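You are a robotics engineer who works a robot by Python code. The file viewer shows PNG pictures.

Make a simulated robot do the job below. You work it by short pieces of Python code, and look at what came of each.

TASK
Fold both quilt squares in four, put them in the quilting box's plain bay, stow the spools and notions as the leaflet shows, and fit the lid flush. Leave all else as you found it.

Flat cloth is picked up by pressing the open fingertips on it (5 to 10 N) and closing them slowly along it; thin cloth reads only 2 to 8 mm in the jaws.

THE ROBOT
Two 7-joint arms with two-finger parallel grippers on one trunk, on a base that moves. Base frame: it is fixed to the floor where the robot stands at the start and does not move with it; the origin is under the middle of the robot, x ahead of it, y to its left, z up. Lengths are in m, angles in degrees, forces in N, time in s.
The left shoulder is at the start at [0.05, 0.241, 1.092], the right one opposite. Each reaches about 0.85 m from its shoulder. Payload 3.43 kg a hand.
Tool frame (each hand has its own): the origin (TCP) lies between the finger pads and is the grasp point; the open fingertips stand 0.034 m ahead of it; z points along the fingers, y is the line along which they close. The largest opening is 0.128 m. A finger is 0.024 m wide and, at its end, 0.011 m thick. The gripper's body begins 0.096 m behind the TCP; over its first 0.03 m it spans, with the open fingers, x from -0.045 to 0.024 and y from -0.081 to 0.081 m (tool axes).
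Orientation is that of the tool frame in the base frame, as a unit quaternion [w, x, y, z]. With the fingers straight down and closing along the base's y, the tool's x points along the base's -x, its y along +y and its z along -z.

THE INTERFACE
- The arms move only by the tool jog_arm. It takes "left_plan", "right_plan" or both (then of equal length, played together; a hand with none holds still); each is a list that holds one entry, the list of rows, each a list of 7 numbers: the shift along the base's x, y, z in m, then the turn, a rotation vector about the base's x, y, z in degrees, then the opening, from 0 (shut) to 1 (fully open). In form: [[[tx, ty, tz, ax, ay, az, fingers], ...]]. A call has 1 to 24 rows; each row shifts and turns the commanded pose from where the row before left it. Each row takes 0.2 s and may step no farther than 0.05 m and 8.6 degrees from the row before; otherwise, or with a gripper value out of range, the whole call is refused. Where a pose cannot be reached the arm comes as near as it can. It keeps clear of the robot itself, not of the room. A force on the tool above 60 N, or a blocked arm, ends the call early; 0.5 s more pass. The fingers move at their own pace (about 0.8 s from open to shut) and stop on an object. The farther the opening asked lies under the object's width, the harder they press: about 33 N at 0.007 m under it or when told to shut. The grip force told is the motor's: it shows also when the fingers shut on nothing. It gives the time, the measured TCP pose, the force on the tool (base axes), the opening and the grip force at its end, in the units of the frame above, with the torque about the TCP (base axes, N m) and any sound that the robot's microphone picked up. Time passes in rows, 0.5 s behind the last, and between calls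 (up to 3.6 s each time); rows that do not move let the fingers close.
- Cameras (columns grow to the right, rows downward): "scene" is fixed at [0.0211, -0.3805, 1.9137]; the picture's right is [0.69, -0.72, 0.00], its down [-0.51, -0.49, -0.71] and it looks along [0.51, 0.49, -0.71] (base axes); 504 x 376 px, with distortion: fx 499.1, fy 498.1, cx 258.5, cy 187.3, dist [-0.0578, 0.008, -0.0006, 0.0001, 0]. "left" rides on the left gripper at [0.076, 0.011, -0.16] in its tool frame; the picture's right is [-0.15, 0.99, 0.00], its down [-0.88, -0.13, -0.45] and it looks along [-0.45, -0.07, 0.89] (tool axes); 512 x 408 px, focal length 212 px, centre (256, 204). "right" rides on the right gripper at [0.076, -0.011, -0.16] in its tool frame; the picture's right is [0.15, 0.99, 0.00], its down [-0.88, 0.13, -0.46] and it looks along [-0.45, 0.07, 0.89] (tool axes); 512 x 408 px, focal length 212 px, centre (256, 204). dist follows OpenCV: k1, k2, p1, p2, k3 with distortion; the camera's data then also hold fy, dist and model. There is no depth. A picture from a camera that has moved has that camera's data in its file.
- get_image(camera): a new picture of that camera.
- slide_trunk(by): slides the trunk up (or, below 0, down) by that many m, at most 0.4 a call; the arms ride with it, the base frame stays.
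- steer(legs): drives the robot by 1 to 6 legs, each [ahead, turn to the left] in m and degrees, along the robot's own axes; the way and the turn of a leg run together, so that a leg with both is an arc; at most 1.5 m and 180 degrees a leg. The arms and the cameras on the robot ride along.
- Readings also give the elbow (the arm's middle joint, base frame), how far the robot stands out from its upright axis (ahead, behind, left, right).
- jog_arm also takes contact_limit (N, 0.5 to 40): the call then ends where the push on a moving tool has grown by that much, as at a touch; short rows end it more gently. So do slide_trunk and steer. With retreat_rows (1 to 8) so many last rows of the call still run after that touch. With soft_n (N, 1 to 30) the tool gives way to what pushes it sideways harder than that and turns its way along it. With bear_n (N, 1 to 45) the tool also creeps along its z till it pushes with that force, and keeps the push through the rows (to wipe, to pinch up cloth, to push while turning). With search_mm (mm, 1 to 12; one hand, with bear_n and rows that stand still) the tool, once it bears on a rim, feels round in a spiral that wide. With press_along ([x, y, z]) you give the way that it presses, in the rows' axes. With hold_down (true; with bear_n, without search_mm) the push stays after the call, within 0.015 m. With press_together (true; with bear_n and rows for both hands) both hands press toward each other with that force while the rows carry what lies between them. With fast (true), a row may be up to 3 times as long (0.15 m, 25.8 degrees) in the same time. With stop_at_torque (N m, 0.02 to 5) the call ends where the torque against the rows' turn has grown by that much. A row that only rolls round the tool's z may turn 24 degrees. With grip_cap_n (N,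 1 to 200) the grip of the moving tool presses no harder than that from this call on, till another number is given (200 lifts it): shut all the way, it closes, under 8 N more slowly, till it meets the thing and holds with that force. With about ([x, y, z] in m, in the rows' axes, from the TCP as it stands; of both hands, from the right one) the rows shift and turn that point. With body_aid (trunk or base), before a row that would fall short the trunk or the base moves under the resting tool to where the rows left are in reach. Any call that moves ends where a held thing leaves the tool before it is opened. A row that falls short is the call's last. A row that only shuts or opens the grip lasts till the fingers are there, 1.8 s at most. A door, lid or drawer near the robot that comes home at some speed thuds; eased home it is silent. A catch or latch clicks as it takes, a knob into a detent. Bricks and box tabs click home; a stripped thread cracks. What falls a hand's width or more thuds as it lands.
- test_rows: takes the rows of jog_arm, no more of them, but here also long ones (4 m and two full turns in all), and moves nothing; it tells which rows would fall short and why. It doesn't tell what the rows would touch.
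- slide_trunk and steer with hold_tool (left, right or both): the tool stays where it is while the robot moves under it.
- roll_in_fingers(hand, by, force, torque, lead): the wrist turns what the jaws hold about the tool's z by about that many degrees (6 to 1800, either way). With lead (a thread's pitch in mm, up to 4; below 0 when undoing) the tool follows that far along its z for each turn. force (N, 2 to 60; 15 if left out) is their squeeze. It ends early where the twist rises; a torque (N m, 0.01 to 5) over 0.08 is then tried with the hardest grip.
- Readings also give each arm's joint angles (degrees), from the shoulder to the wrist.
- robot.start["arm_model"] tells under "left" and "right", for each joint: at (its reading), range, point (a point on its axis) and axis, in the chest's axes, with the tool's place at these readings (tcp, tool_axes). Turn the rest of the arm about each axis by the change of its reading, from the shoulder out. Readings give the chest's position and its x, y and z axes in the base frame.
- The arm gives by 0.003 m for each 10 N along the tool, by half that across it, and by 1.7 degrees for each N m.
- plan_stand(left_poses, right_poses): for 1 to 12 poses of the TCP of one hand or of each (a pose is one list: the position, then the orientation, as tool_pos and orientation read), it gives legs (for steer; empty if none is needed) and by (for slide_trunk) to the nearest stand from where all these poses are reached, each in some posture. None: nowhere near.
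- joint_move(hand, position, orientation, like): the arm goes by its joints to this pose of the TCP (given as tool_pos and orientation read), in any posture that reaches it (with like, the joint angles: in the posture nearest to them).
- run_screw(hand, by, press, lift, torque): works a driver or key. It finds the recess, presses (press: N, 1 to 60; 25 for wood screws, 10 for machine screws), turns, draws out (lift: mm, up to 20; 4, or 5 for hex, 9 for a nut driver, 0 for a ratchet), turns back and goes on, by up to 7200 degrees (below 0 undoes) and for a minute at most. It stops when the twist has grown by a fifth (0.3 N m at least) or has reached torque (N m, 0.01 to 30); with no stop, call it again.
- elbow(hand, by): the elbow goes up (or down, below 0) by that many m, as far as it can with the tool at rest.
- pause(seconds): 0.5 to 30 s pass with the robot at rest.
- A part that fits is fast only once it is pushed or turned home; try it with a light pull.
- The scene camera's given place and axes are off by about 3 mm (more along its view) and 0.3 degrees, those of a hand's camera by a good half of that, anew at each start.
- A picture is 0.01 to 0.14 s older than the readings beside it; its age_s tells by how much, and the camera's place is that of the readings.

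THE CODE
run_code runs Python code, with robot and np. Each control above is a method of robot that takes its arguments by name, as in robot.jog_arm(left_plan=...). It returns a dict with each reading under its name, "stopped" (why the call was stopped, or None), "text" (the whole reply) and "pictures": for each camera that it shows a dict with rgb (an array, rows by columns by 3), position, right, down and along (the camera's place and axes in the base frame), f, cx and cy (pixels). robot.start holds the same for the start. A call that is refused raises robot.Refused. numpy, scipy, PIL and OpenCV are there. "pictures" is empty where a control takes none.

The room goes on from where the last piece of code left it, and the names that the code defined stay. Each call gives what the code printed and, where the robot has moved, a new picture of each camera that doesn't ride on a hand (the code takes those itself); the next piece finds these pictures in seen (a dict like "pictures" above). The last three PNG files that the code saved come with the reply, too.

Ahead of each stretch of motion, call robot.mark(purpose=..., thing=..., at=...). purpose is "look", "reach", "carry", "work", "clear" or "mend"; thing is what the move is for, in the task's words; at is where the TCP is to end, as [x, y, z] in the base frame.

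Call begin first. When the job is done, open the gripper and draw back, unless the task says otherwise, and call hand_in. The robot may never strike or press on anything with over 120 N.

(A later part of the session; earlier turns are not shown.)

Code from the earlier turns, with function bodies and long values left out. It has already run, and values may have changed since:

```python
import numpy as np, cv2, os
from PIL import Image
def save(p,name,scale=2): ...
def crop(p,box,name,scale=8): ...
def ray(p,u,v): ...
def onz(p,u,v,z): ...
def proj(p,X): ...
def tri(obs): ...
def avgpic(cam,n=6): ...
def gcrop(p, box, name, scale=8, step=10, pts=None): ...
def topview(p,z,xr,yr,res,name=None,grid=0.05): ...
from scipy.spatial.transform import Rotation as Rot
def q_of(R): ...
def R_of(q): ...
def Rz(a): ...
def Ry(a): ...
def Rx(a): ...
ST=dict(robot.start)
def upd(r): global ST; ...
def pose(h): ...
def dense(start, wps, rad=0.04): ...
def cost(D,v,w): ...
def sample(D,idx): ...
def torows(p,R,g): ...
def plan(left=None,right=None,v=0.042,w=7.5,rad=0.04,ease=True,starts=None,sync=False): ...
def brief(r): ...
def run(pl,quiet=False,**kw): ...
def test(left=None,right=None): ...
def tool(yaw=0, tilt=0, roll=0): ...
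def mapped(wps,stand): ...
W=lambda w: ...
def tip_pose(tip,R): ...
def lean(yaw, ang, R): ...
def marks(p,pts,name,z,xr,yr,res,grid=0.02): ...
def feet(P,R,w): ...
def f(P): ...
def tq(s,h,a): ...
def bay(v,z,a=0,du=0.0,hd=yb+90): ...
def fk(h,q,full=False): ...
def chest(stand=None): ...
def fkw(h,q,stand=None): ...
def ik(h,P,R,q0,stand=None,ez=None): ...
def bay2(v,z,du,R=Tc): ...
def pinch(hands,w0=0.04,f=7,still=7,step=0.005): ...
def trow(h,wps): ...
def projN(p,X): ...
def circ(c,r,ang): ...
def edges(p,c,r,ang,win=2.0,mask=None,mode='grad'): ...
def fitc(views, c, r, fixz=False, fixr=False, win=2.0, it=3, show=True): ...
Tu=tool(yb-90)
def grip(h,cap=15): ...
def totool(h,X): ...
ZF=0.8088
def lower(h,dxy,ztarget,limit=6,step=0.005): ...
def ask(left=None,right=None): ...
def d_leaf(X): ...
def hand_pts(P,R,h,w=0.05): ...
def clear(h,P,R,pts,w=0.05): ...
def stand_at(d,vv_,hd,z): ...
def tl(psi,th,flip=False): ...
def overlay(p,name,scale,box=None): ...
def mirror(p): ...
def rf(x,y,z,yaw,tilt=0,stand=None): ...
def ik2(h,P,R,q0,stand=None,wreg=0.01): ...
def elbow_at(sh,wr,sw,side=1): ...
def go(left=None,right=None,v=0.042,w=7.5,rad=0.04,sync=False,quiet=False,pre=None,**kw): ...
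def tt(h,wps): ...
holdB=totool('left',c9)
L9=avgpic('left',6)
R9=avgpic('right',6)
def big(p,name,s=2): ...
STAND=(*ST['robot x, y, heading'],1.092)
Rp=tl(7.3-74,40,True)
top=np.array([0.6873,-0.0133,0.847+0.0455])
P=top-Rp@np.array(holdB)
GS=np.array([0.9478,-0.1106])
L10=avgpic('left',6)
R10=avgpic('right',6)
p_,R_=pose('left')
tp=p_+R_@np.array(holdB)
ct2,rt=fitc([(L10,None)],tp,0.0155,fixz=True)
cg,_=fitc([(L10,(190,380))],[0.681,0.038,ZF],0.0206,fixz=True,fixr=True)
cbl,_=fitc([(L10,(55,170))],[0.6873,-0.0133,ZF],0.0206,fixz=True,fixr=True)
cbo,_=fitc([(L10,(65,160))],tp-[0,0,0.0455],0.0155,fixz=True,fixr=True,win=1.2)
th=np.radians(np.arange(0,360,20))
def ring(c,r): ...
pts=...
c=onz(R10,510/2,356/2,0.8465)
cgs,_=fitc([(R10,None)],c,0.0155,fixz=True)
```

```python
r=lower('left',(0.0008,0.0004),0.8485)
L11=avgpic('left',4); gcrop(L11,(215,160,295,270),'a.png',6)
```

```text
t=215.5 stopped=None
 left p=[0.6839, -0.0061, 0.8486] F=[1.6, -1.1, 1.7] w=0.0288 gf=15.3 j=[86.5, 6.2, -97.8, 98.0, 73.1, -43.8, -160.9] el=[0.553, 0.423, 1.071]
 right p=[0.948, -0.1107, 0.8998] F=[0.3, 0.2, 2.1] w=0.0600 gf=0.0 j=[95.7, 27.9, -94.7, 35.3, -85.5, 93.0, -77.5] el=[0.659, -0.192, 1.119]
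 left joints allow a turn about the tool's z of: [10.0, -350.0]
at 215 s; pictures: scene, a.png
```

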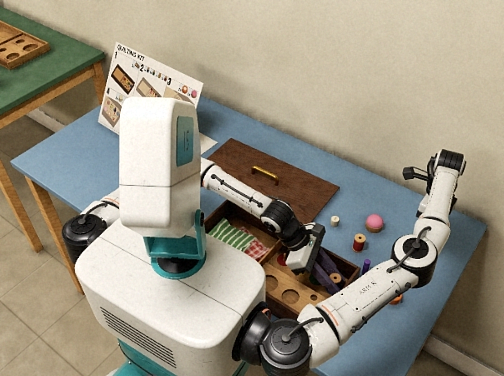

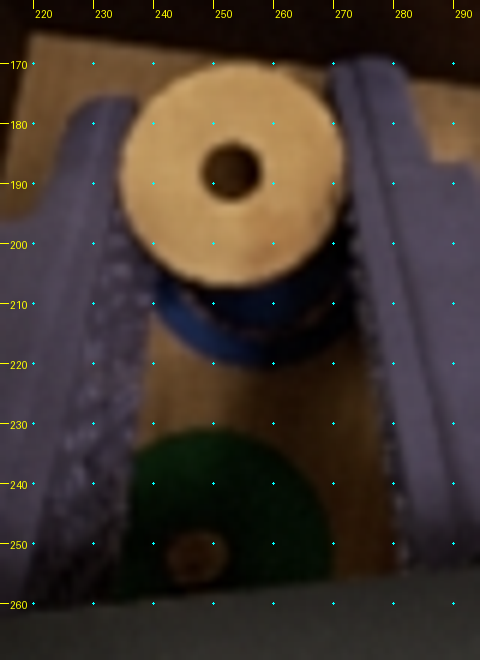

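```python
q0=np.array(ST['left_joint angles'])
LC=np.array([0.859,0.398])
for yaw in (98.8,-81.2):
  for lean_ in (0,6,12):
    Rl=Rot.from_rotvec(np.radians(-lean_)*(Rz(8.8)@[0,1,0])).as_matrix()@tool(yaw)
    print(yaw,lean_,Rl[:,2])
    for Pq in ([*LC,0.95],[*LC,0.852],[0.6155,0.155,0.95],[0.6155,0.155,0.912]):
        q,e,pts=ik2('left',np.array(Pq),Rl,q0 if yaw>0 else q0+[0,0,0,0,0,0,180],STAND)
        print('   ',Pq,q.round(0),round(e,4),clear('left',np.array(Pq),Rl,pts))
```

```text
98.8 0 [ 0.  0. -1.]
    [np.float64(0.859), np.float64(0.398), 0.95] [ 131.   16. -147.   98.   80.  -35. -172.] 0.0853 (np.float64(0.20077820973127777), np.float64(0.16451991212056594))
    [np.float64(0.859), np.float64(0.398), 0.852] [ 119.   15. -147.   93.   75.  -33. -172.] 0.0741 (np.float64(0.202498185728992), np.float64(0.16451991212056594))
    [0.6155, 0.155, 0.95] [  88.    7.  -70.  104.   90. -110. -172.] 0.0154 (np.float64(0.27670412894459256), np.float64(0.4365558176467672))
    [0.6155, 0.155, 0.912] [  90.   10.  -80.  107.   90. -100. -172.] 0.0148 (np.float64(0.27643271870551456), np.float64(0.4365558176467672))
98.8 6 [ 0.1033  0.016  -0.9945]
    [np.float64(0.859), np.float64(0.398), 0.95] [ 131.   16. -147.   98.   78.  -35. -172.] 0.075 (np.float64(0.2009727006577987), np.float64(0.17499428567588626))
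    [np.float64(0.859), np.float64(0.398), 0.852] [ 119.   16. -147.   93.   72.  -33. -172.] 0.0637 (np.float64(0.20299787526014856), np.float64(0.17499428567588626))
    [0.6155, 0.155, 0.95] [  94.    9.  -76.  108.   90. -104. -172.] 0.0094 (np.float64(0.2856731258408549), np.float64(0.4470301912020874))
    [0.6155, 0.155, 0.912] [  97.   11.  -86.  110.   90.  -94. -172.] 0.0079 (np.float64(0.2895920676699244), np.float64(0.4470301912020874))
98.8 12 [ 0.2055  0.0318 -0.9781]
    [np.float64(0.859), np.float64(0.398), 0.95] [ 131.   16. -147.   98.   75.  -34. -172.] 0.0648 (np.float64(0.2012674026664565), np.float64(0.1862410067484126))
    [np.float64(0.859), np.float64(0.398), 0.852] [ 119.   16. -147.   93.   70.  -32. -172.] 0.0534 (np.float64(0.20328850856941325), np.float64(0.1862410067484126))
    [0.6155, 0.155, 0.95] [ 100.   11.  -82.  111.   90.  -97. -172.] 0.003 (np.float64(0.2998545967878447), np.float64(0.45827691227461387))
    [0.6155, 0.155, 0.912] [ 103.   11.  -92.  113.   90.  -87. -172.] 0.0006 (np.float64(0.3072372967807908), np.float64(0.45827691227461387))
-81.2 0 [ 0.  0. -1.]
    [np.float64(0.859), np.float64(0.398), 0.95] [ 99.  -3. -91.   8.  92. -98. -83.] 0.0022 (np.float64(0.13838830808835081), np.float64(0.16393355770737106))
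    [np.float64(0.859), np.float64(0.398), 0.852] [ 90.   2. -89.  19.  89. -90. -77.] 0.0 (np.float64(0.13741213427527837), np.float64(0.16393355770737106))
    [0.6155, 0.155, 0.95] [106.  11. -90. 101. 107. -90.  -3.] 0.0 (np.float64(0.31907630576035506), np.float64(0.43596946323357233))
    [0.6155, 0.155, 0.912] [104.  11. -94. 103. 103. -86.  -3.] 0.0 (np.float64(0.30944463686552554), np.float64(0.43596946323357233))
-81.2 6 [ 0.1033  0.016  -0.9945]
    [np.float64(0.859), np.float64(0.398), 0.95] [ 99.  11. -90.  37.  92. -92. -67.] 0.0 (np.float64(0.13821459755782028), np.float64(0.17440793126269127))
    [np.float64(0.859), np.float64(0.398), 0.852] [ 91.  13. -94.  42.  91. -83. -65.] 0.0 (np.float64(0.13607737738943496), np.float64(0.17440793126269127))
    [0.6155, 0.155, 0.95] [109.  11. -91. 106. 103. -87.   1.] 0.0 (np.float64(0.32821096333337046), np.float64(0.44644383678889243))
    [0.6155, 0.155, 0.912] [107.  11. -96. 108.  99. -83.   2.] 0.0 (np.float64(0.31862085653500655), np.float64(0.44644383678889243))
-81.2 12 [ 0.2055  0.0318 -0.9781]
    [np.float64(0.859), np.float64(0.398), 0.95] [100.  18. -93.  52.  92. -86. -60.] 0.0 (np.float64(0.13942787367999027), np.float64(0.18565465233521772))
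    [np.float64(0.859), np.float64(0.398), 0.852] [ 92.  19. -97.  55.  89. -76. -57.] 0.0 (np.float64(0.13752507496117913), np.float64(0.18565465233521772))
    [0.6155, 0.155, 0.95] [112.  11. -93. 111.  99. -85.   5.] 0.0 (np.float64(0.3383417579492175), np.float64(0.4576905578614189))
    [0.6155, 0.155, 0.912] [110.  11. -98. 112.  94. -81.   7.] 0.0 (np.float64(0.3287402622386907), np.float64(0.4576905578614189))
at 215 s; pictures: none, as the robot has not moved
```

```python
S5=avgpic('scene',8)
def leanv(a,R,yaw=8.8): return Rot.from_rotvec(np.radians(-a)*(Rz(yaw)@[0,1,0])).as_matrix()@R
Rl=leanv(6,tool(-81.2))
p0,R0_=pose('left'); back=-(Rz(-66.7)@[1,0,0])
wl=[(p0+back*0.025+[0,0,0.075],Rp,W(.037)),
    (np.array([0.74,0.16,0.975]),tl(-20,20,True),W(.05)),
    (np.array([0.80,0.29,0.975]),leanv(6,tool(220)),W(.05)),
    (np.array([*LC,0.95]),Rl,W(.05))]
print(tt('left',wl))
pl_=plan(left=wl,v=0.04,rad=0.03,starts={'left':(p0,R0_,W(.037))})['left']
print(len(pl_))
GS=np.array([0.9473,-0.1115])
pr_=plan(right=[(np.array([*GS,0.848]),Tu,W(.045))],v=0.02)['right']; print(len(pr_))
def par(L,R_):
    n=max(len(L),len(R_))
    return {'left':L+[[0,0,0,0,0,0,L[-1][6]]]*(n-len(L)),'right':R_+[[0,0,0,0,0,0,R_[-1][6]]]*(n-len(R_))}
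robot.mark(purpose='clear',thing='blue spool',at=[float(x) for x in wl[0][0]])
r=run({'left':[[0,0,0,0,0,0,W(.037)]]*2+pl_[:3]})
robot.mark(purpose='reach',thing='green spool',at=[float(GS[0]),float(GS[1]),0.848])
if not r['stopped']:
    r=run(par(pl_[3:],pr_))
    if not r['stopped']: r=grip('right',15)
L12=avgpic('left',6); R11=avgpic('right',4); big(L12,'L12.png'); gcrop(R11,(215,150,295,260),'a.png',5)
```

```text
every row is in reach
True
26
4
t=217.2 stopped=None
 left p=[0.6808, 0.0309, 0.9277] F=[0.4, -1.1, 0.1] w=0.0369 gf=0.0 j=[94.9, 12.1, -91.1, 104.4, 81.9, -52.3, -157.8] el=[0.543, 0.453, 1.118]
 right p=[0.948, -0.1107, 0.8995] F=[0.1, 0.3, 2.1] w=0.0600 gf=0.1 j=[95.7, 27.9, -94.7, 35.3, -85.5, 93.0, -77.5] el=[0.659, -0.192, 1.119]
 left joints allow a turn about the tool's z of: [10.0, -360.0]
t=222.2 stopped=None
 left p=[0.8589, 0.3979, 0.9505] F=[-2.5, 0.2, 0.7] w=0.0498 gf=0.1 j=[102.0, 10.9, -99.2, 37.3, 100.4, -89.7, -67.4] el=[0.54, 0.446, 1.154]
 right p=[0.9472, -0.1116, 0.8483] F=[-0.6, 0.7, 0.1] w=0.0450 gf=0.1 j=[90.7, 29.2, -94.9, 37.5, -86.0, 87.6, -76.9] el=[0.659, -0.199, 1.095]
 left joints allow a turn about the tool's z of: [100.0, -240.0] | right joints allow a turn about the tool's z of: [250.0, -90.0]
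grip 0.0294 13.1 [-0.7, 0.6, -0.1] None
at 224 s; pictures: scene, L12.png, a.png
```

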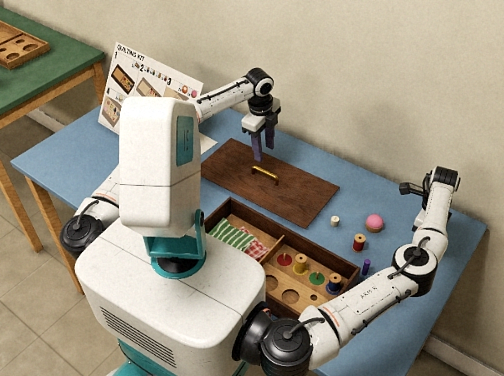

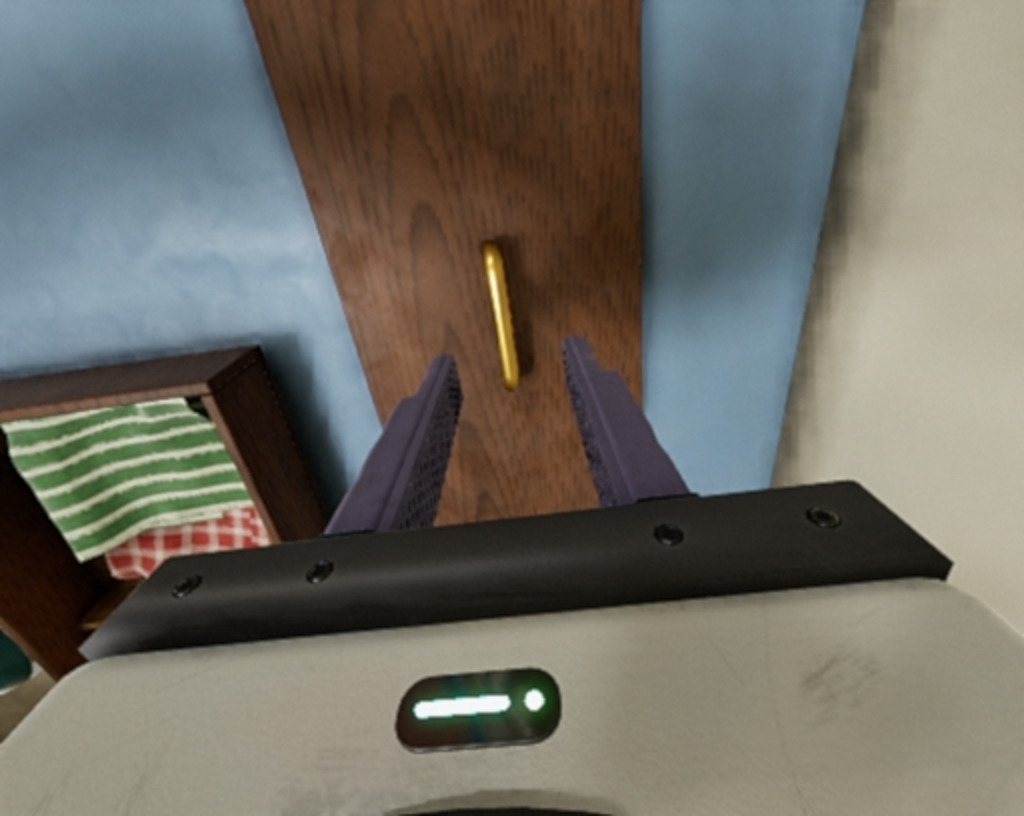

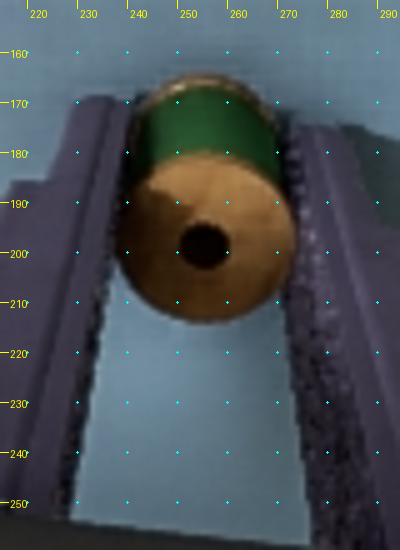

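```python
ch,_=fitc([(R11,None)],[*GS,0.8465],0.0042,fixz=True,win=2.5); hold=totool('right',ch); print('hold',hold)
def hover_spool(peg,hold):
    p,_=pose('right'); t=np.array([*peg,0.0])-Tu@hold
    robot.mark(purpose='carry',thing=THING,at=[float(t[0]),float(t[1]),0.857])
    return go(right=[(np.array([p[0]-0.01,p[1],0.945]),Tu,0),(np.array([t[0],t[1],0.945]),Tu,0),(np.array([t[0],t[1],0.895]),Tu,0)],v=0.035,rad=0.03)
THING='green spool'
r=hover_spool((0.6814,0.0380),hold)
R12=avgpic('right',6); big(R12,'R12.png'); gcrop(R12,(215,60,295,260),'a.png',5)
```

```text
[ 0.9477 -0.1131  0.8465] 0.0043 n [48] mad px 0.09
hold [-0.0014  0.0003  0.0017]
t=227.0 stopped=None
 left p=[0.859, 0.3977, 0.9505] F=[-3.1, 0.4, 1.4] w=0.0498 gf=0.0 j=[102.0, 10.9, -99.2, 37.4, 100.4, -89.7, -67.4] el=[0.54, 0.446, 1.154]
 right p=[0.6813, 0.0396, 0.8944] F=[-0.5, 0.9, 0.0] w=0.0291 gf=12.3 j=[100.3, 40.6, -95.0, 113.4, -81.7, 88.4, -12.8] el=[0.635, -0.258, 1.135]
 right joints allow a turn about the tool's z of: [200.0, -160.0]
at 227 s; pictures: scene, R12.png, a.png
```

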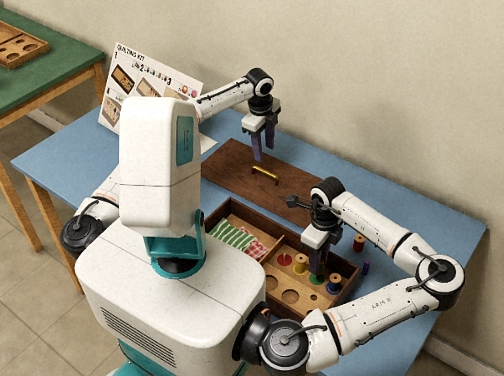

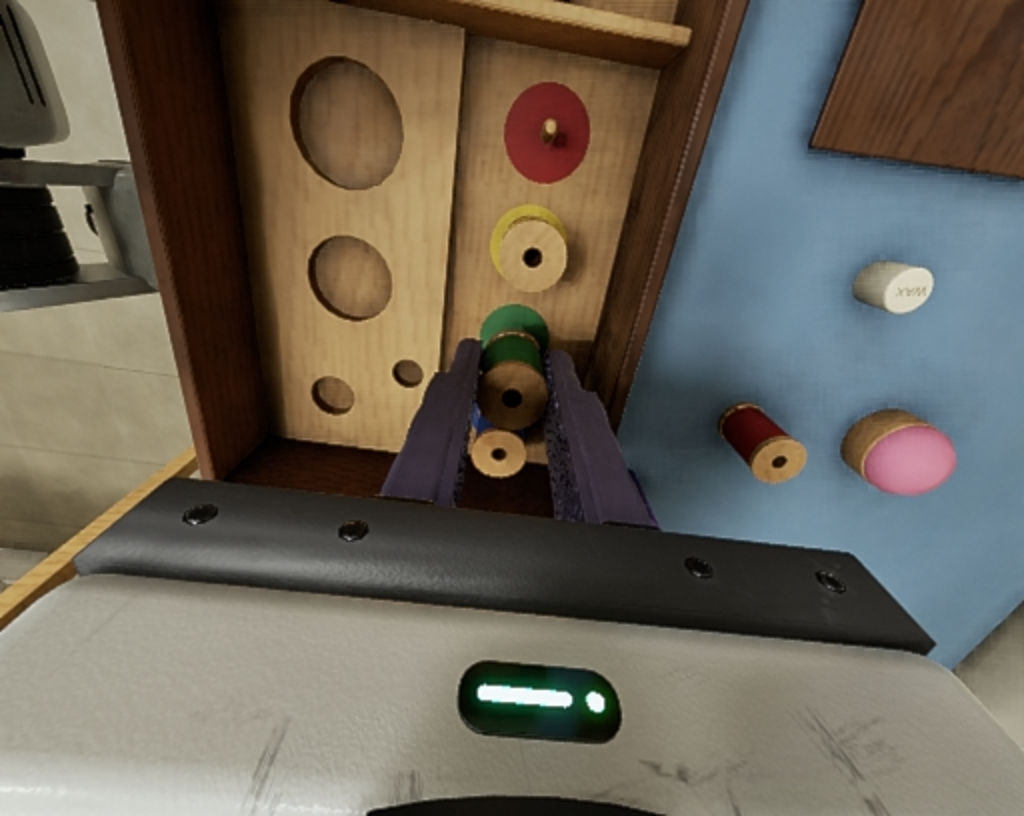

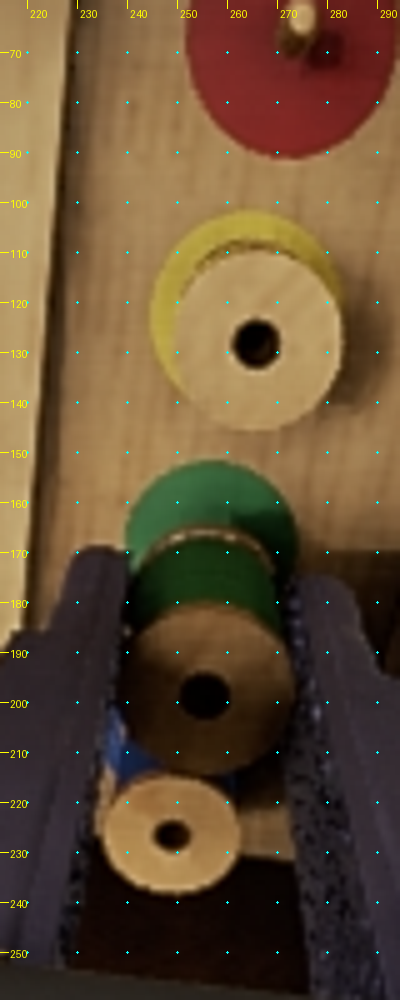

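```python
p_,R_=pose('right'); tp=p_+R_@hold
cb,_=fitc([(R12,None)],tp,0.0042,fixz=True,win=1.5)
cbo,_=fitc([(R12,(55,140))],tp-[0,0,0.0455],0.0155,fixz=True,fixr=True,win=1.2)
print('discs'); cg,_=fitc([(R12,(10,185))],[0.6814,0.038,ZF],0.0206,fixz=True,fixr=True)
cr,_=fitc([(R12,None)],[0.668,0.141,ZF],0.0206,fixz=True)
print('yellow, blue tops'); fitc([(R12,None)],onz(R12,266,128,0.8543),0.0155,fixr=True); fitc([(R12,(150,400))],onz(R12,249,226,0.8543),0.0155,fixz=True)
print('wells')
WL={}
for k,px,rr in (('w1',(346,122),0.0259),('w2',(350,278),0.0223),('w3',(407,373),0.009),('w4',(332,395),0.0135)):
    WL[k]=fitc([(R12,None)],onz(R12,px[0]/2,px[1]/2,0.819),rr,fixz=True,win=2.5)
gcrop(R12,(135,20,235,220),'a.png',5,pts=[proj(R12,x) for c,r_ in WL.values() for x in ring(c,r_)])
print('red spool'); crs,_=fitc([(R12,None)],onz(R12,779/2,461/2,0.8465),0.0155,fixz=True)
```

```text
[0.6817 0.0381 0.8927] 0.0044 n [48] mad px 0.08
[0.6843 0.038  0.8472] 0.0155 n [41] mad px 0.31
discs
[0.6827 0.038  0.8088] 0.0206 n [48] mad px 0.09
[0.6696 0.1412 0.8088] 0.0209 n [48] mad px 0.06
yellow, blue tops
[0.6767 0.0895 0.8504] 0.0155 n [45] mad px 0.09
[ 0.6889 -0.0152  0.8543] 0.0152 n [47] mad px 0.10
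wells
[0.5789 0.1175 0.819 ] 0.0261 n [48] mad px 0.09
[0.5877 0.0481 0.819 ] 0.0224 n [48] mad px 0.09
[0.6267 0.0027 0.819 ] 0.009 n [48] mad px 0.10
[ 0.5849 -0.0245  0.819 ] 0.013 n [48] mad px 0.09
red spool
[0.8482 0.0206 0.8465] 0.0152 n [48] mad px 0.07
at 227 s; pictures: a.png
```

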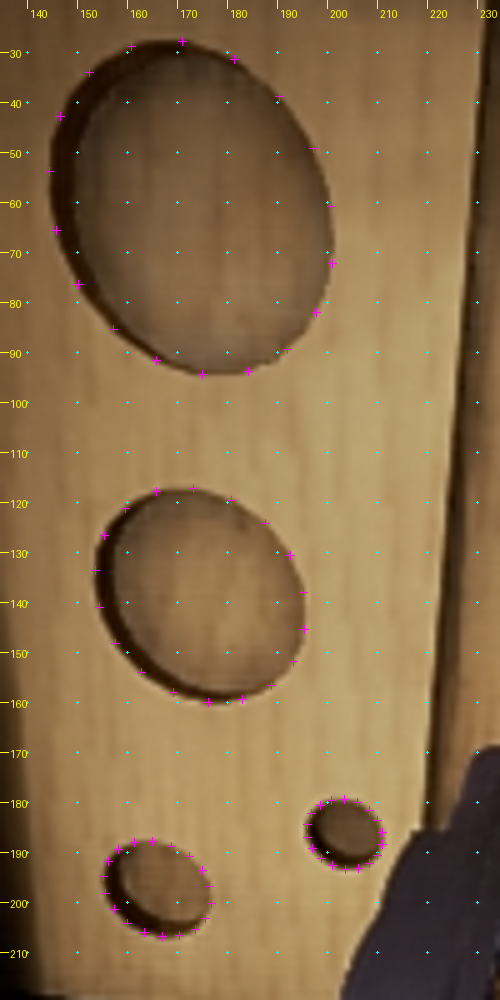

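```python
th=np.radians(np.arange(0,360,12))
pts=[proj(R12,x) for x in ring(cb-[0,0,0.0455],0.0153)]
gcrop(R12,(230,145,285,220),'a.png',12,pts=pts)
pts=[proj(R11,x) for x in ring(ch-[0,0,0.0455],0.0153)]
gcrop(R11,(230,145,285,220),'b.png',12,pts=pts)
```

```text
at 227 s; pictures: a.png, b.png
```

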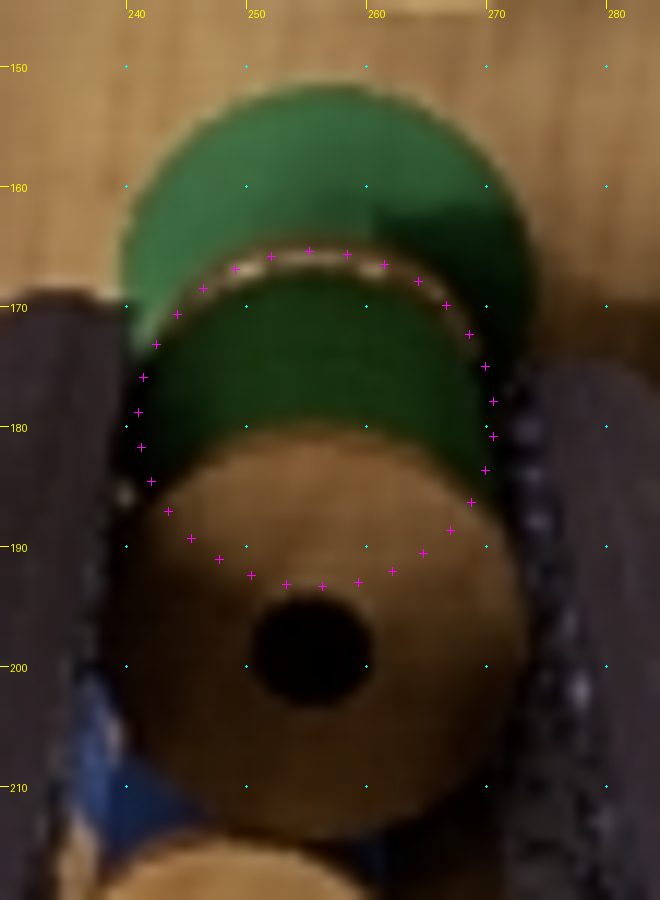

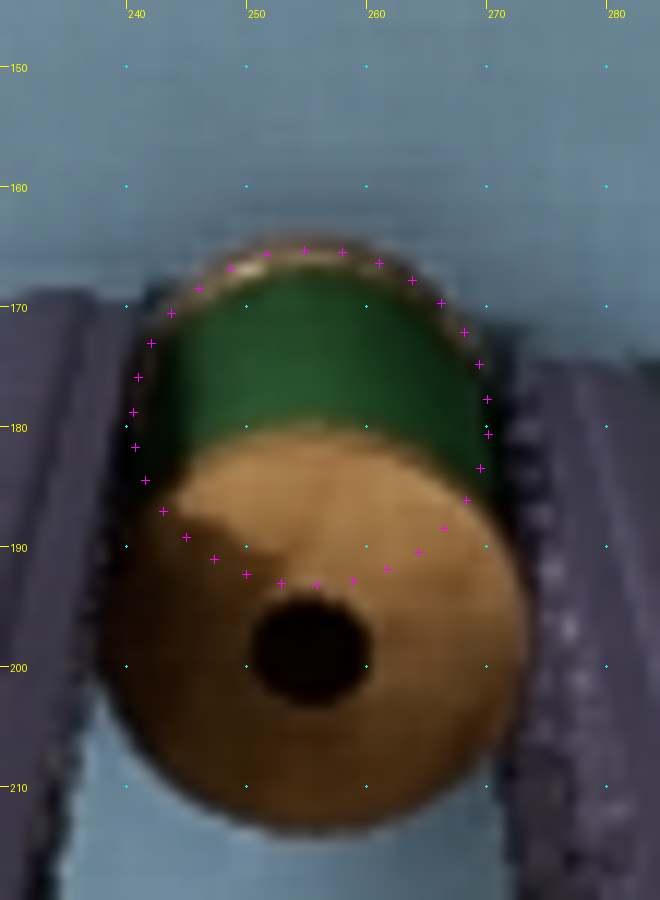

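```python
r=lower('right',(0.0007,-0.0003),0.8555)
R13=avgpic('right',3); gcrop(R13,(215,140,295,260),'a.png',5)
```

```text
t=229.6 stopped=stopped in row 8 (right hand): the force on the tool changed by as much as was asked; the commanded pose now lies on the row's line, as far along as the tool got
 left p=[0.859, 0.3976, 0.9505] F=[-3.1, 0.4, 1.4] w=0.0498 gf=0.1 j=[102.0, 10.9, -99.2, 37.4, 100.4, -89.7, -67.4] el=[0.54, 0.446, 1.154]
 right p=[0.6822, 0.039, 0.8562] F=[1.0, -1.1, 2.8] w=0.0291 gf=12.4 j=[96.2, 40.6, -97.4, 113.7, -86.7, 85.0, -12.5] el=[0.638, -0.257, 1.117]
 right joints allow a turn about the tool's z of: [180.0, -160.0] | stopped in row 8 (right hand): the force on the tool changed by as much as was asked; the commanded pose now lies on the row's line, as far along as the tool got
at 230 s; pictures: scene, a.png
```

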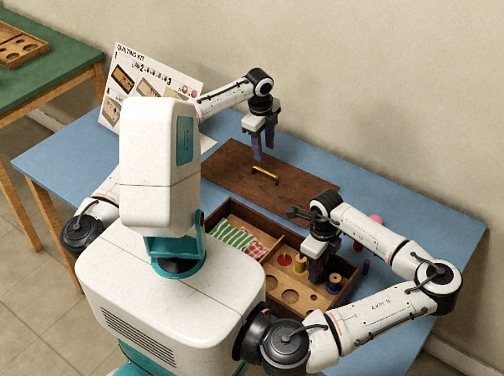

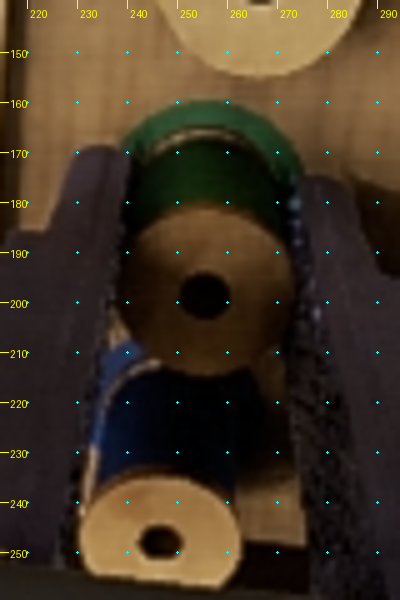

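```python
def release_and_reach(old,new,wopen,wps,nclear=4,v=0.038,rad=0.03,h='right'):
    p0,R0_=pose(h)
    full=[(p0+[0,0,0.085],R0_,W(wopen))]+wps
    assert tt(h,full)
    pl=plan(**{h:full},v=v,rad=rad,starts={h:(p0,R0_,W(wopen))})[h]
    rows=[[0,0,0,0,0,0,W(wopen)]]*2+pl
    robot.mark(purpose='clear',thing=old,at=[float(x) for x in full[0][0]])
    r=run({h:rows[:nclear]},quiet=True)
    if r['stopped']: return r
    robot.mark(purpose='reach',thing=new,at=[float(x) for x in wps[-1][0]])
    return run({h:rows[nclear:]})
RS=np.array([0.8465,0.0212])
r=release_and_reach('green spool','red spool',0.039,[(np.array([*RS,0.935]),Tu,W(.06)),(np.array([*RS,0.895]),Tu,W(.06)),(np.array([*RS,0.848]),Tu,W(.05))],v=0.034)
R14=avgpic('right',4); big(R14,'R14.png')
c,_=fitc([(R14,None)],[*RS,0.8465],0.0155,fixz=True,win=3); print(totool('right',c))
```

```text
every row is in reach
t=233.8 stopped=None
 left p=[0.859, 0.3976, 0.9505] F=[-2.2, 1.0, 1.8] w=0.0498 gf=0.0 j=[102.0, 10.9, -99.3, 37.4, 100.4, -89.6, -67.4] el=[0.54, 0.446, 1.154]
 right p=[0.8464, 0.0214, 0.8477] F=[-0.6, -0.5, 1.4] w=0.0522 gf=0.0 j=[92.5, 31.4, -96.0, 73.7, -86.6, 86.1, -42.7] el=[0.656, -0.21, 1.103]
 right joints allow a turn about the tool's z of: [210.0, -130.0]
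[0.8461 0.0197 0.8465] 0.0153 n [46] mad px 0.19
[-0.0016 -0.0005  0.0012]
at 234 s; pictures: scene, R14.png
```

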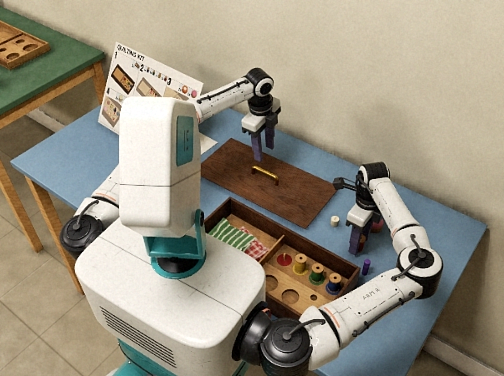

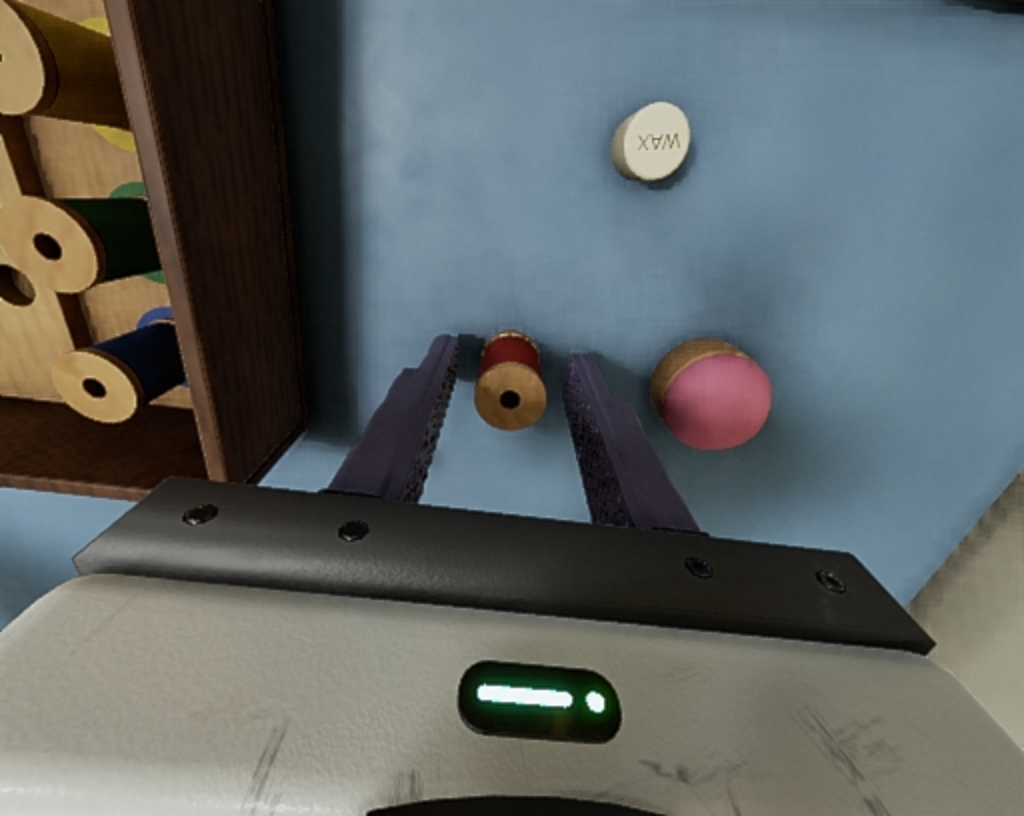

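```python
r=grip('right',15)
R15=avgpic('right',4)
ch,_=fitc([(R15,None)],[0.8465,0.0197,0.8465],0.0042,fixz=True,win=2.5); hold=totool('right',ch); print('hold',hold)
assert 0.027<r['right_gripper_width']<0.032 and np.abs(hold).max()<0.005
THING='red spool'
r=hover_spool((0.6694,0.1410),hold)
R16=avgpic('right',6); big(R16,'R16.png')
p_,R_=pose('right'); tp=p_+R_@hold
cb,_=fitc([(R16,None)],tp,0.0042,fixz=True,win=1.5)
cg,_=fitc([(R16,(10,185))],[0.6694,0.141,ZF],0.0206,fixz=True,fixr=True)
pts=[proj(R16,x) for x in ring(cb-[0,0,0.0455],0.0153)+ring(cg,0.0206)]
gcrop(R16,(230,145,285,220),'a.png',10,pts=pts)
```

```text
grip 0.0285 12.5 [-0.8, -0.5, 1.4] None
[0.8469 0.0194 0.8465] 0.0043 n [48] mad px 0.06
hold [-0.002   0.0002  0.0012]
t=238.1 stopped=None
 left p=[0.859, 0.3975, 0.9506] F=[-2.0, 0.4, 0.9] w=0.0498 gf=0.1 j=[102.1, 10.9, -99.2, 37.3, 100.4, -89.7, -67.4] el=[0.5399, 0.446, 1.153]
 right p=[0.6685, 0.1431, 0.895] F=[0.4, -0.1, 0.7] w=0.0282 gf=12.5 j=[99.1, 21.4, -93.4, 102.0, -81.8, 88.1, -4.4] el=[0.662, -0.158, 1.138]
 right joints allow a turn about the tool's z of: [180.0, -160.0]
[0.669  0.1412 0.8938] 0.0043 n [48] mad px 0.06
[0.6698 0.1417 0.8088] 0.0206 n [47] mad px 0.09
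at 238 s; pictures: scene, R16.png, a.png
```

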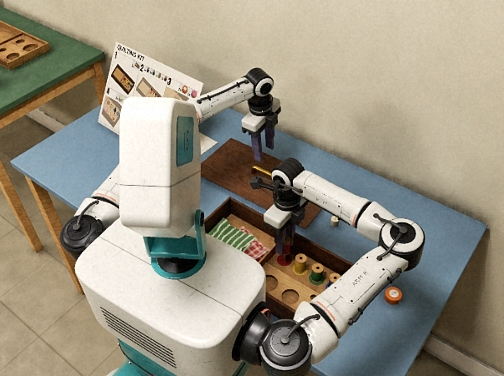

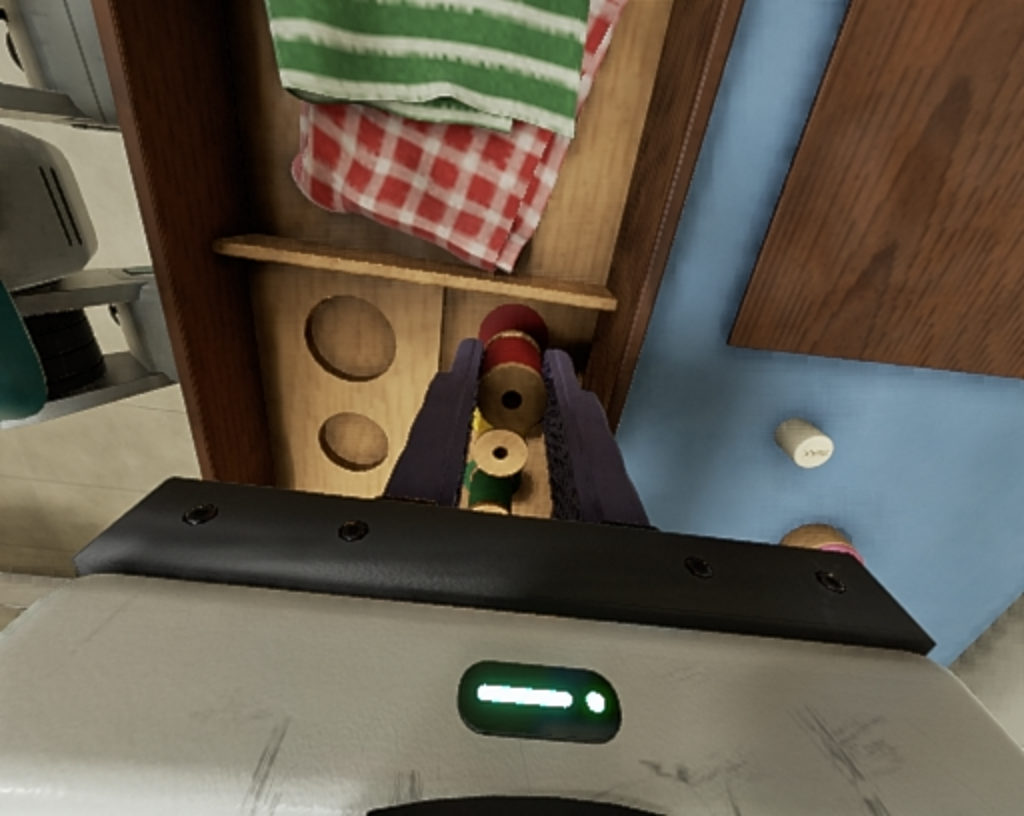

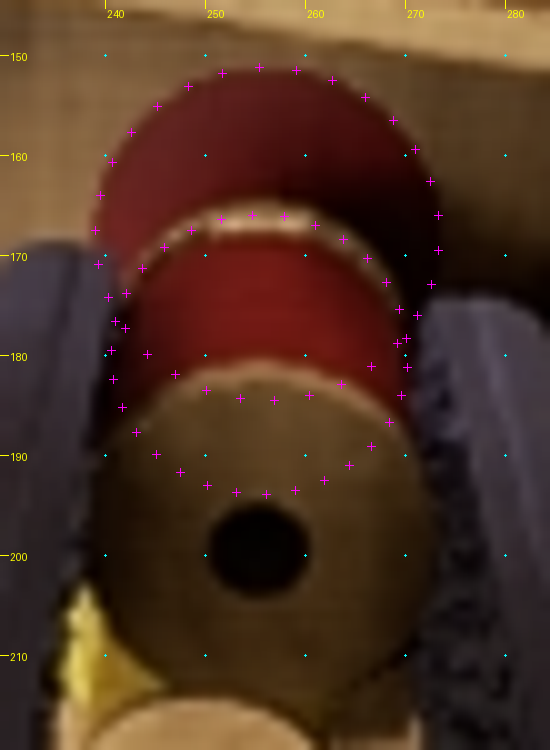

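```python
r=lower('right',(0.0006,0.0),0.8552)
R17=avgpic('right',3); gcrop(R17,(215,140,295,260),'a.png',4)
def sheet(items,name,sc=8,half=32):
    ims=[]
    for p,X in items:
        u,v=proj(p,X); u,v=int(u),int(v)
        gcrop(p,(u-half,v-half,u+half,v+half),'_t.png',sc); ims.append(Image.open('_t.png').copy())
    n=len(ims); cols=min(n,3); rows=(n+cols-1)//cols; w=ims[0].width
    S=Image.new('RGB',(w*cols,w*rows))
    for i,im in enumerate(ims): S.paste(im,((i%cols)*w,(i//cols)*w))
    S.save(name); import os; os.remove('_t.png')
sheet([(p,[0.777,-0.14,0.815]) for p in (R9,R10,L9,L10)],'tape.png',6)
sheet([(p,[0.79,-0.04,0.83]) for p in (R9,R10,L9,L10)],'needle.png',6)
```

```text
t=240.0 stopped=None
 left p=[0.859, 0.3976, 0.9506] F=[-2.1, 0.5, 0.8] w=0.0498 gf=0.1 j=[102.0, 10.9, -99.3, 37.4, 100.4, -89.6, -67.4] el=[0.54, 0.446, 1.154]
 right p=[0.6696, 0.143, 0.8559] F=[0.0, -0.9, 2.7] w=0.0282 gf=15.9 j=[95.9, 21.1, -97.0, 102.3, -85.7, 84.2, -4.6] el=[0.664, -0.156, 1.121]
 right joints allow a turn about the tool's z of: [180.0, -160.0]
at 240 s; pictures: scene, a.png, tape.png, needle.png
```

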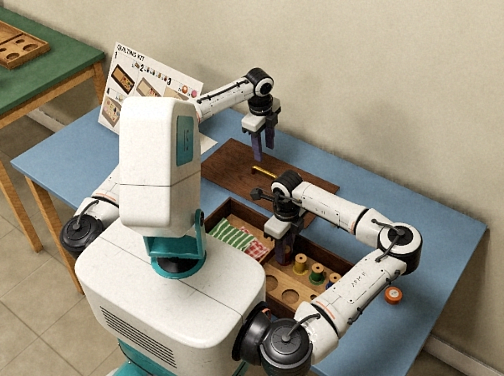

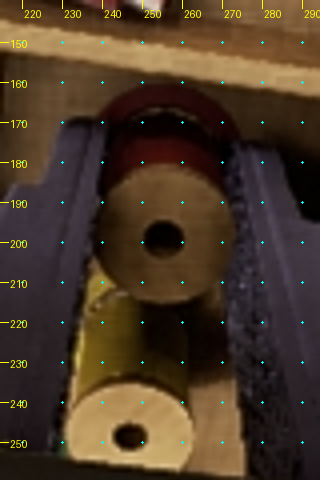

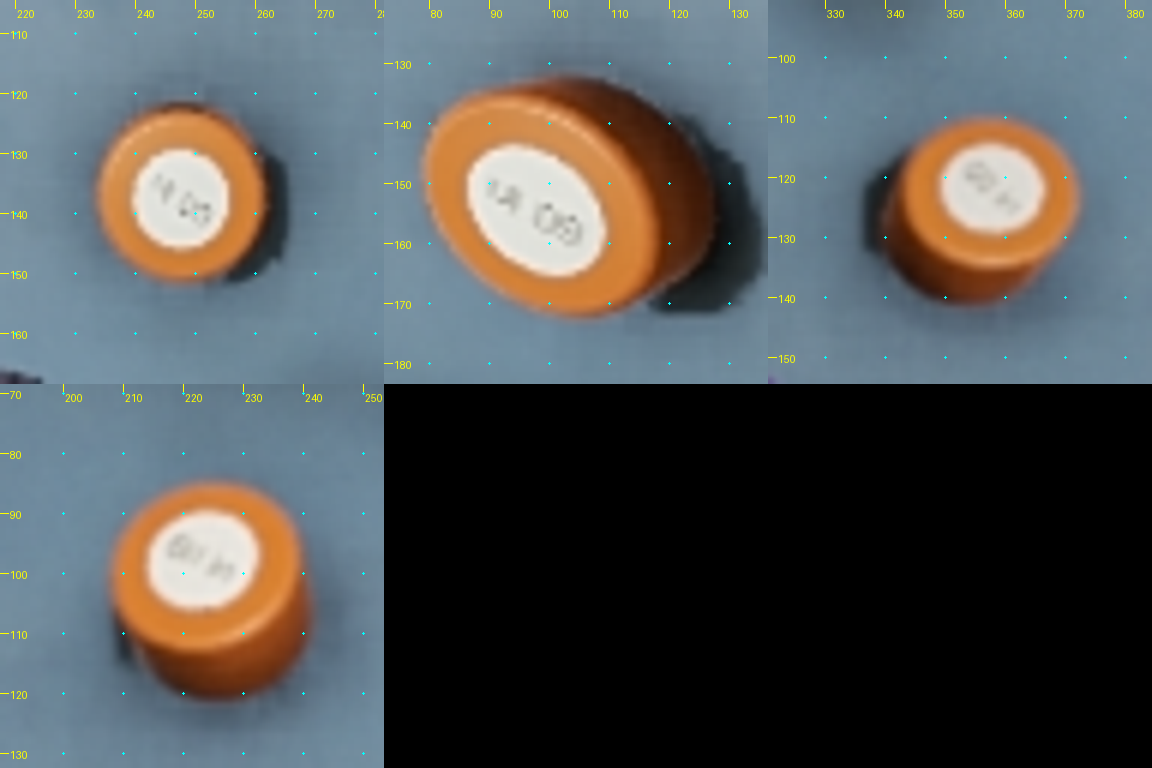

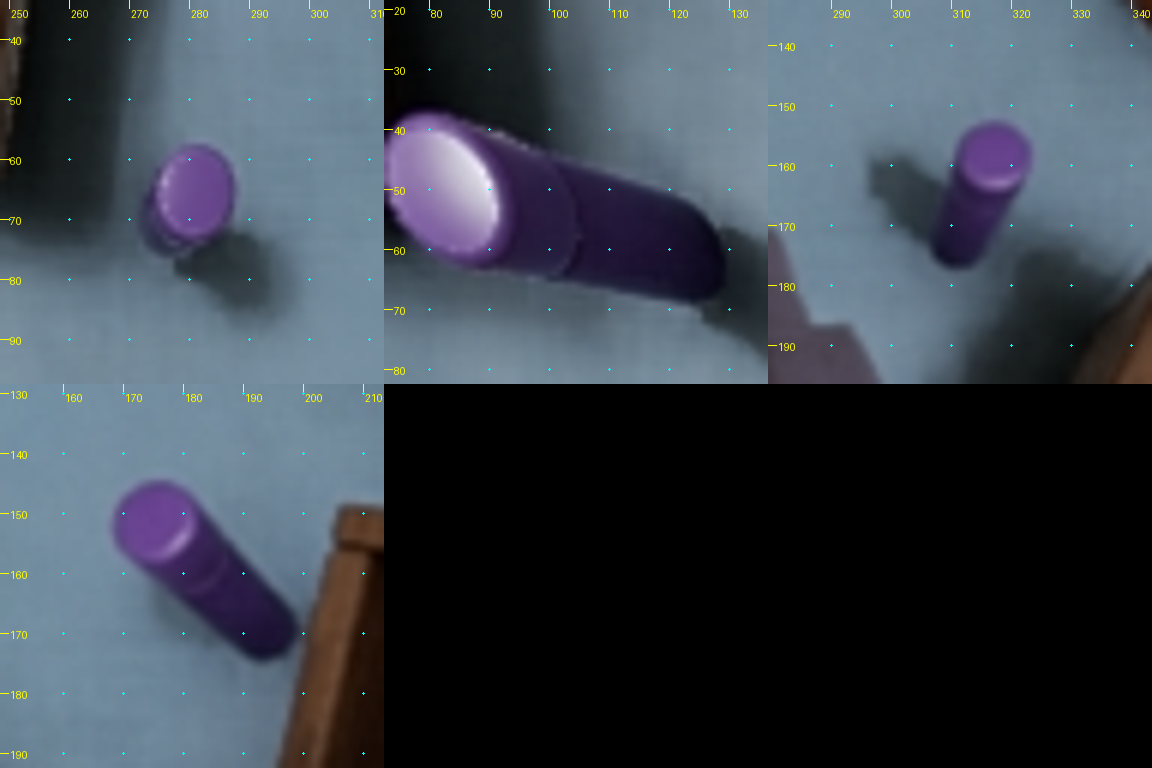

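```python
print('tape label'); cl,rl=fitc([(R9,None),(R10,None),(L9,None),(L10,None)],[0.777,-0.14,0.825],0.0125,win=3)
c0=np.array(cl)
cl,rl=fitc([(R9,None),(R10,None),(L9,None),(L10,None)],c0,rl,win=2)
print('tape outer (R9)'); fitc([(R9,(130,410))],cl-[0,0,0.002],0.021,fixz=True)
print('needle top')
X=tri([(R9,281,65),(R10,82.5,50),(L9,317,158.5),(L10,175,151.5)]) if False else None
def tri2(obs):
    A=np.zeros((3,3));b=np.zeros(3)
    for p,u,v in obs:
        o,d=ray(p,u,v); d=d/np.linalg.norm(d); M=np.eye(3)-np.outer(d,d); A+=M; b+=M@o
    X=np.linalg.solve(A,b); return X
Xn=tri2([(R9,281,65),(R10,82.5,50),(L9,317,158.5),(L10,175,151.5)]); print(Xn)
cn,rn=fitc([(R9,None),(R10,(90,270)),(L9,None),(L10,None)],Xn,0.008,win=1.5)
print('wax top')
Xw=tri2([(R14,659/2,141/2),(R12,909/2,290/2),(R16,815/2,452/2),(L10,139/2,555/2)]); print(Xw)
cw,rw=fitc([(R14,None),(R12,None),(R16,None),(L10,None)],Xw,0.012,win=2)
sheet([(p,[0.94,0.033,0.825]) for p in (R9,R12,R14,L9,L10,S5)],'pin.png',5,half=38)
sheet([(p,[0.868,0.124,0.815]) for p in (R12,R14,R16,L10)],'wax.png',6)
```

```text
tape label
[ 0.7732 -0.1405  0.8226] 0.0123 n [48, 43, 48, 48] mad px 0.18
[ 0.7732 -0.1405  0.8226] 0.0123 n [48, 43, 48, 48] mad px 0.18
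tape outer (R9)
[ 0.7733 -0.1404  0.8206] 0.021 n [48] mad px 0.10
needle top
[ 0.7879 -0.0418  0.8548]
[ 0.788  -0.0415  0.8548] 0.008 n [47, 16, 48, 46] mad px 0.17
wax top
[0.8736 0.1252 0.8258]
[0.8729 0.1252 0.8258] 0.012 n [21, 48, 48, 40] mad px 0.19
at 240 s; pictures: pin.png, wax.png
```

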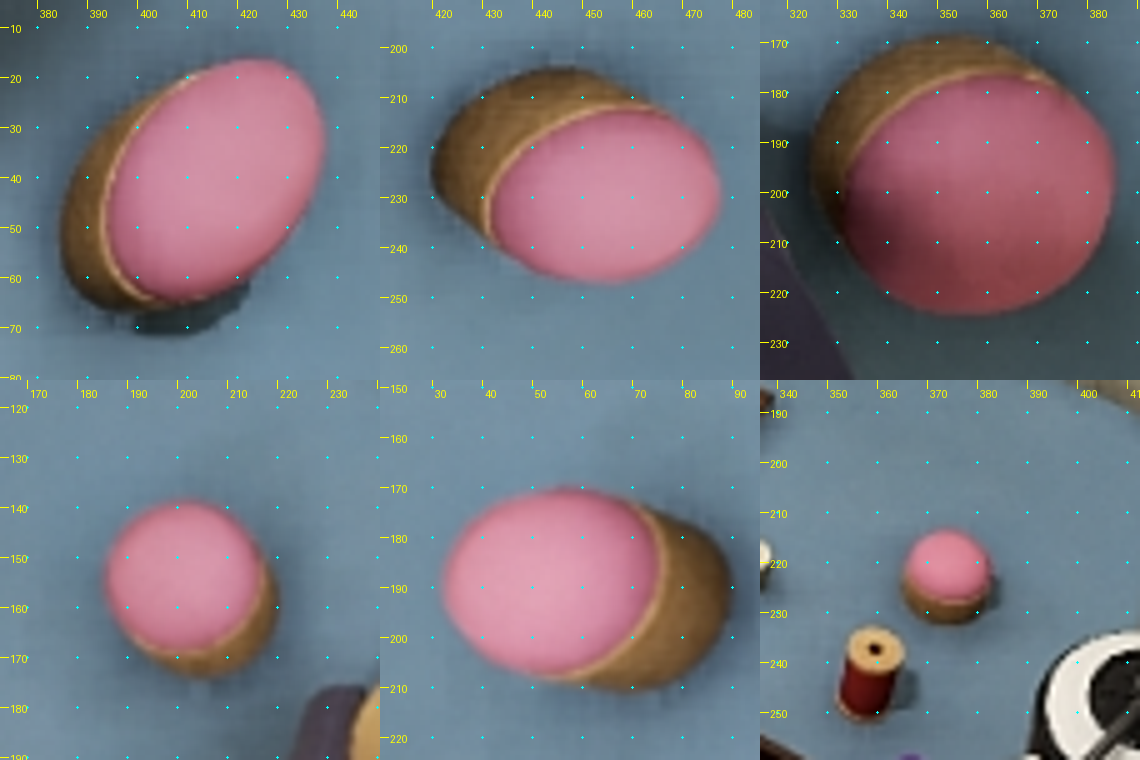

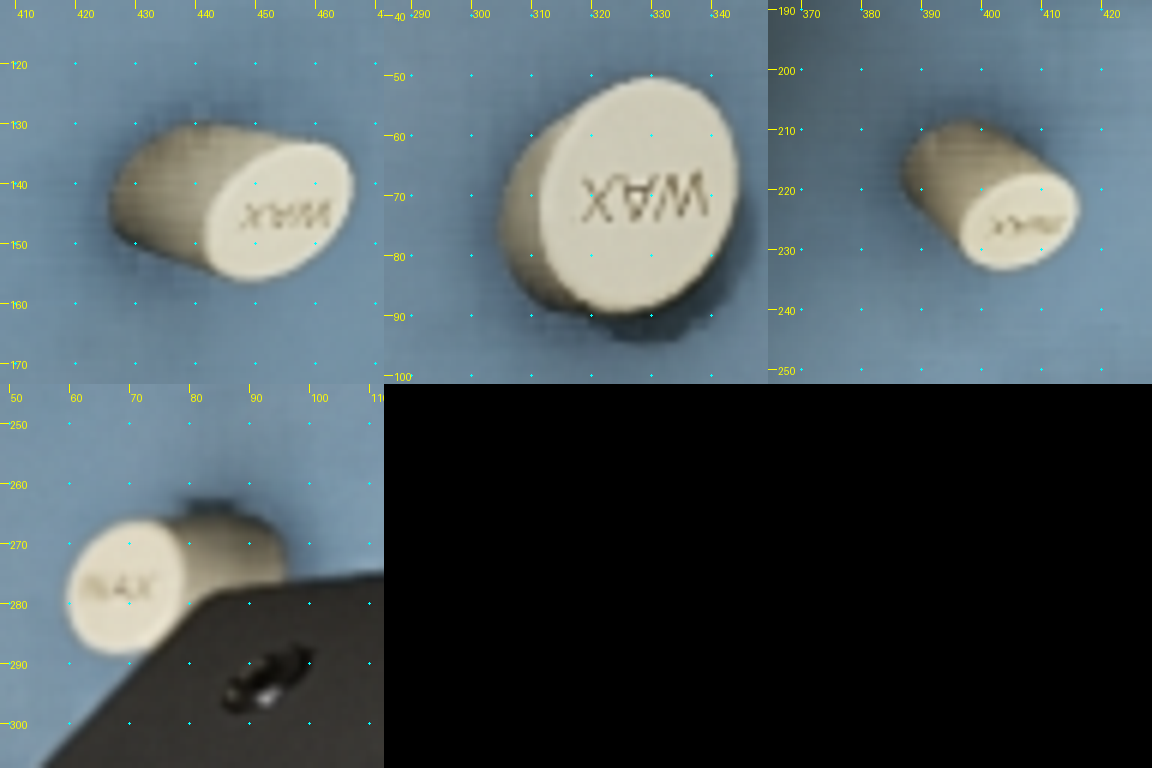

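```python
TP=np.array([0.7735,-0.1400])
r=release_and_reach('red spool','tape measure',0.039,[(np.array([*TP,0.935]),Tu,W(.07)),(np.array([*TP,0.885]),Tu,W(.07)),(np.array([*TP,0.846]),Tu,W(.058))],v=0.036)
R18=avgpic('right',4); big(R18,'R18.png')
c,_=fitc([(R18,None)],[*TP,0.8226],0.0123,fixz=True,win=3); print(totool('right',c))
```

```text
every row is in reach
t=244.8 stopped=None
 left p=[0.859, 0.3976, 0.9506] F=[-2.9, 0.2, 2.2] w=0.0498 gf=0.2 j=[102.0, 10.9, -99.2, 37.4, 100.4, -89.7, -67.4] el=[0.54, 0.446, 1.154]
 right p=[0.7729, -0.1399, 0.845] F=[-0.9, 0.5, 0.4] w=0.0582 gf=0.1 j=[93.7, 63.5, -96.8, 101.4, -89.0, 86.4, -47.1] el=[0.566, -0.357, 1.1]
 right joints allow a turn about the tool's z of: [220.0, -120.0]
[ 0.7741 -0.1411  0.8226] 0.0121 n [48] mad px 0.08
[-0.0014  0.0011  0.0224]
at 245 s; pictures: scene, R18.png
```

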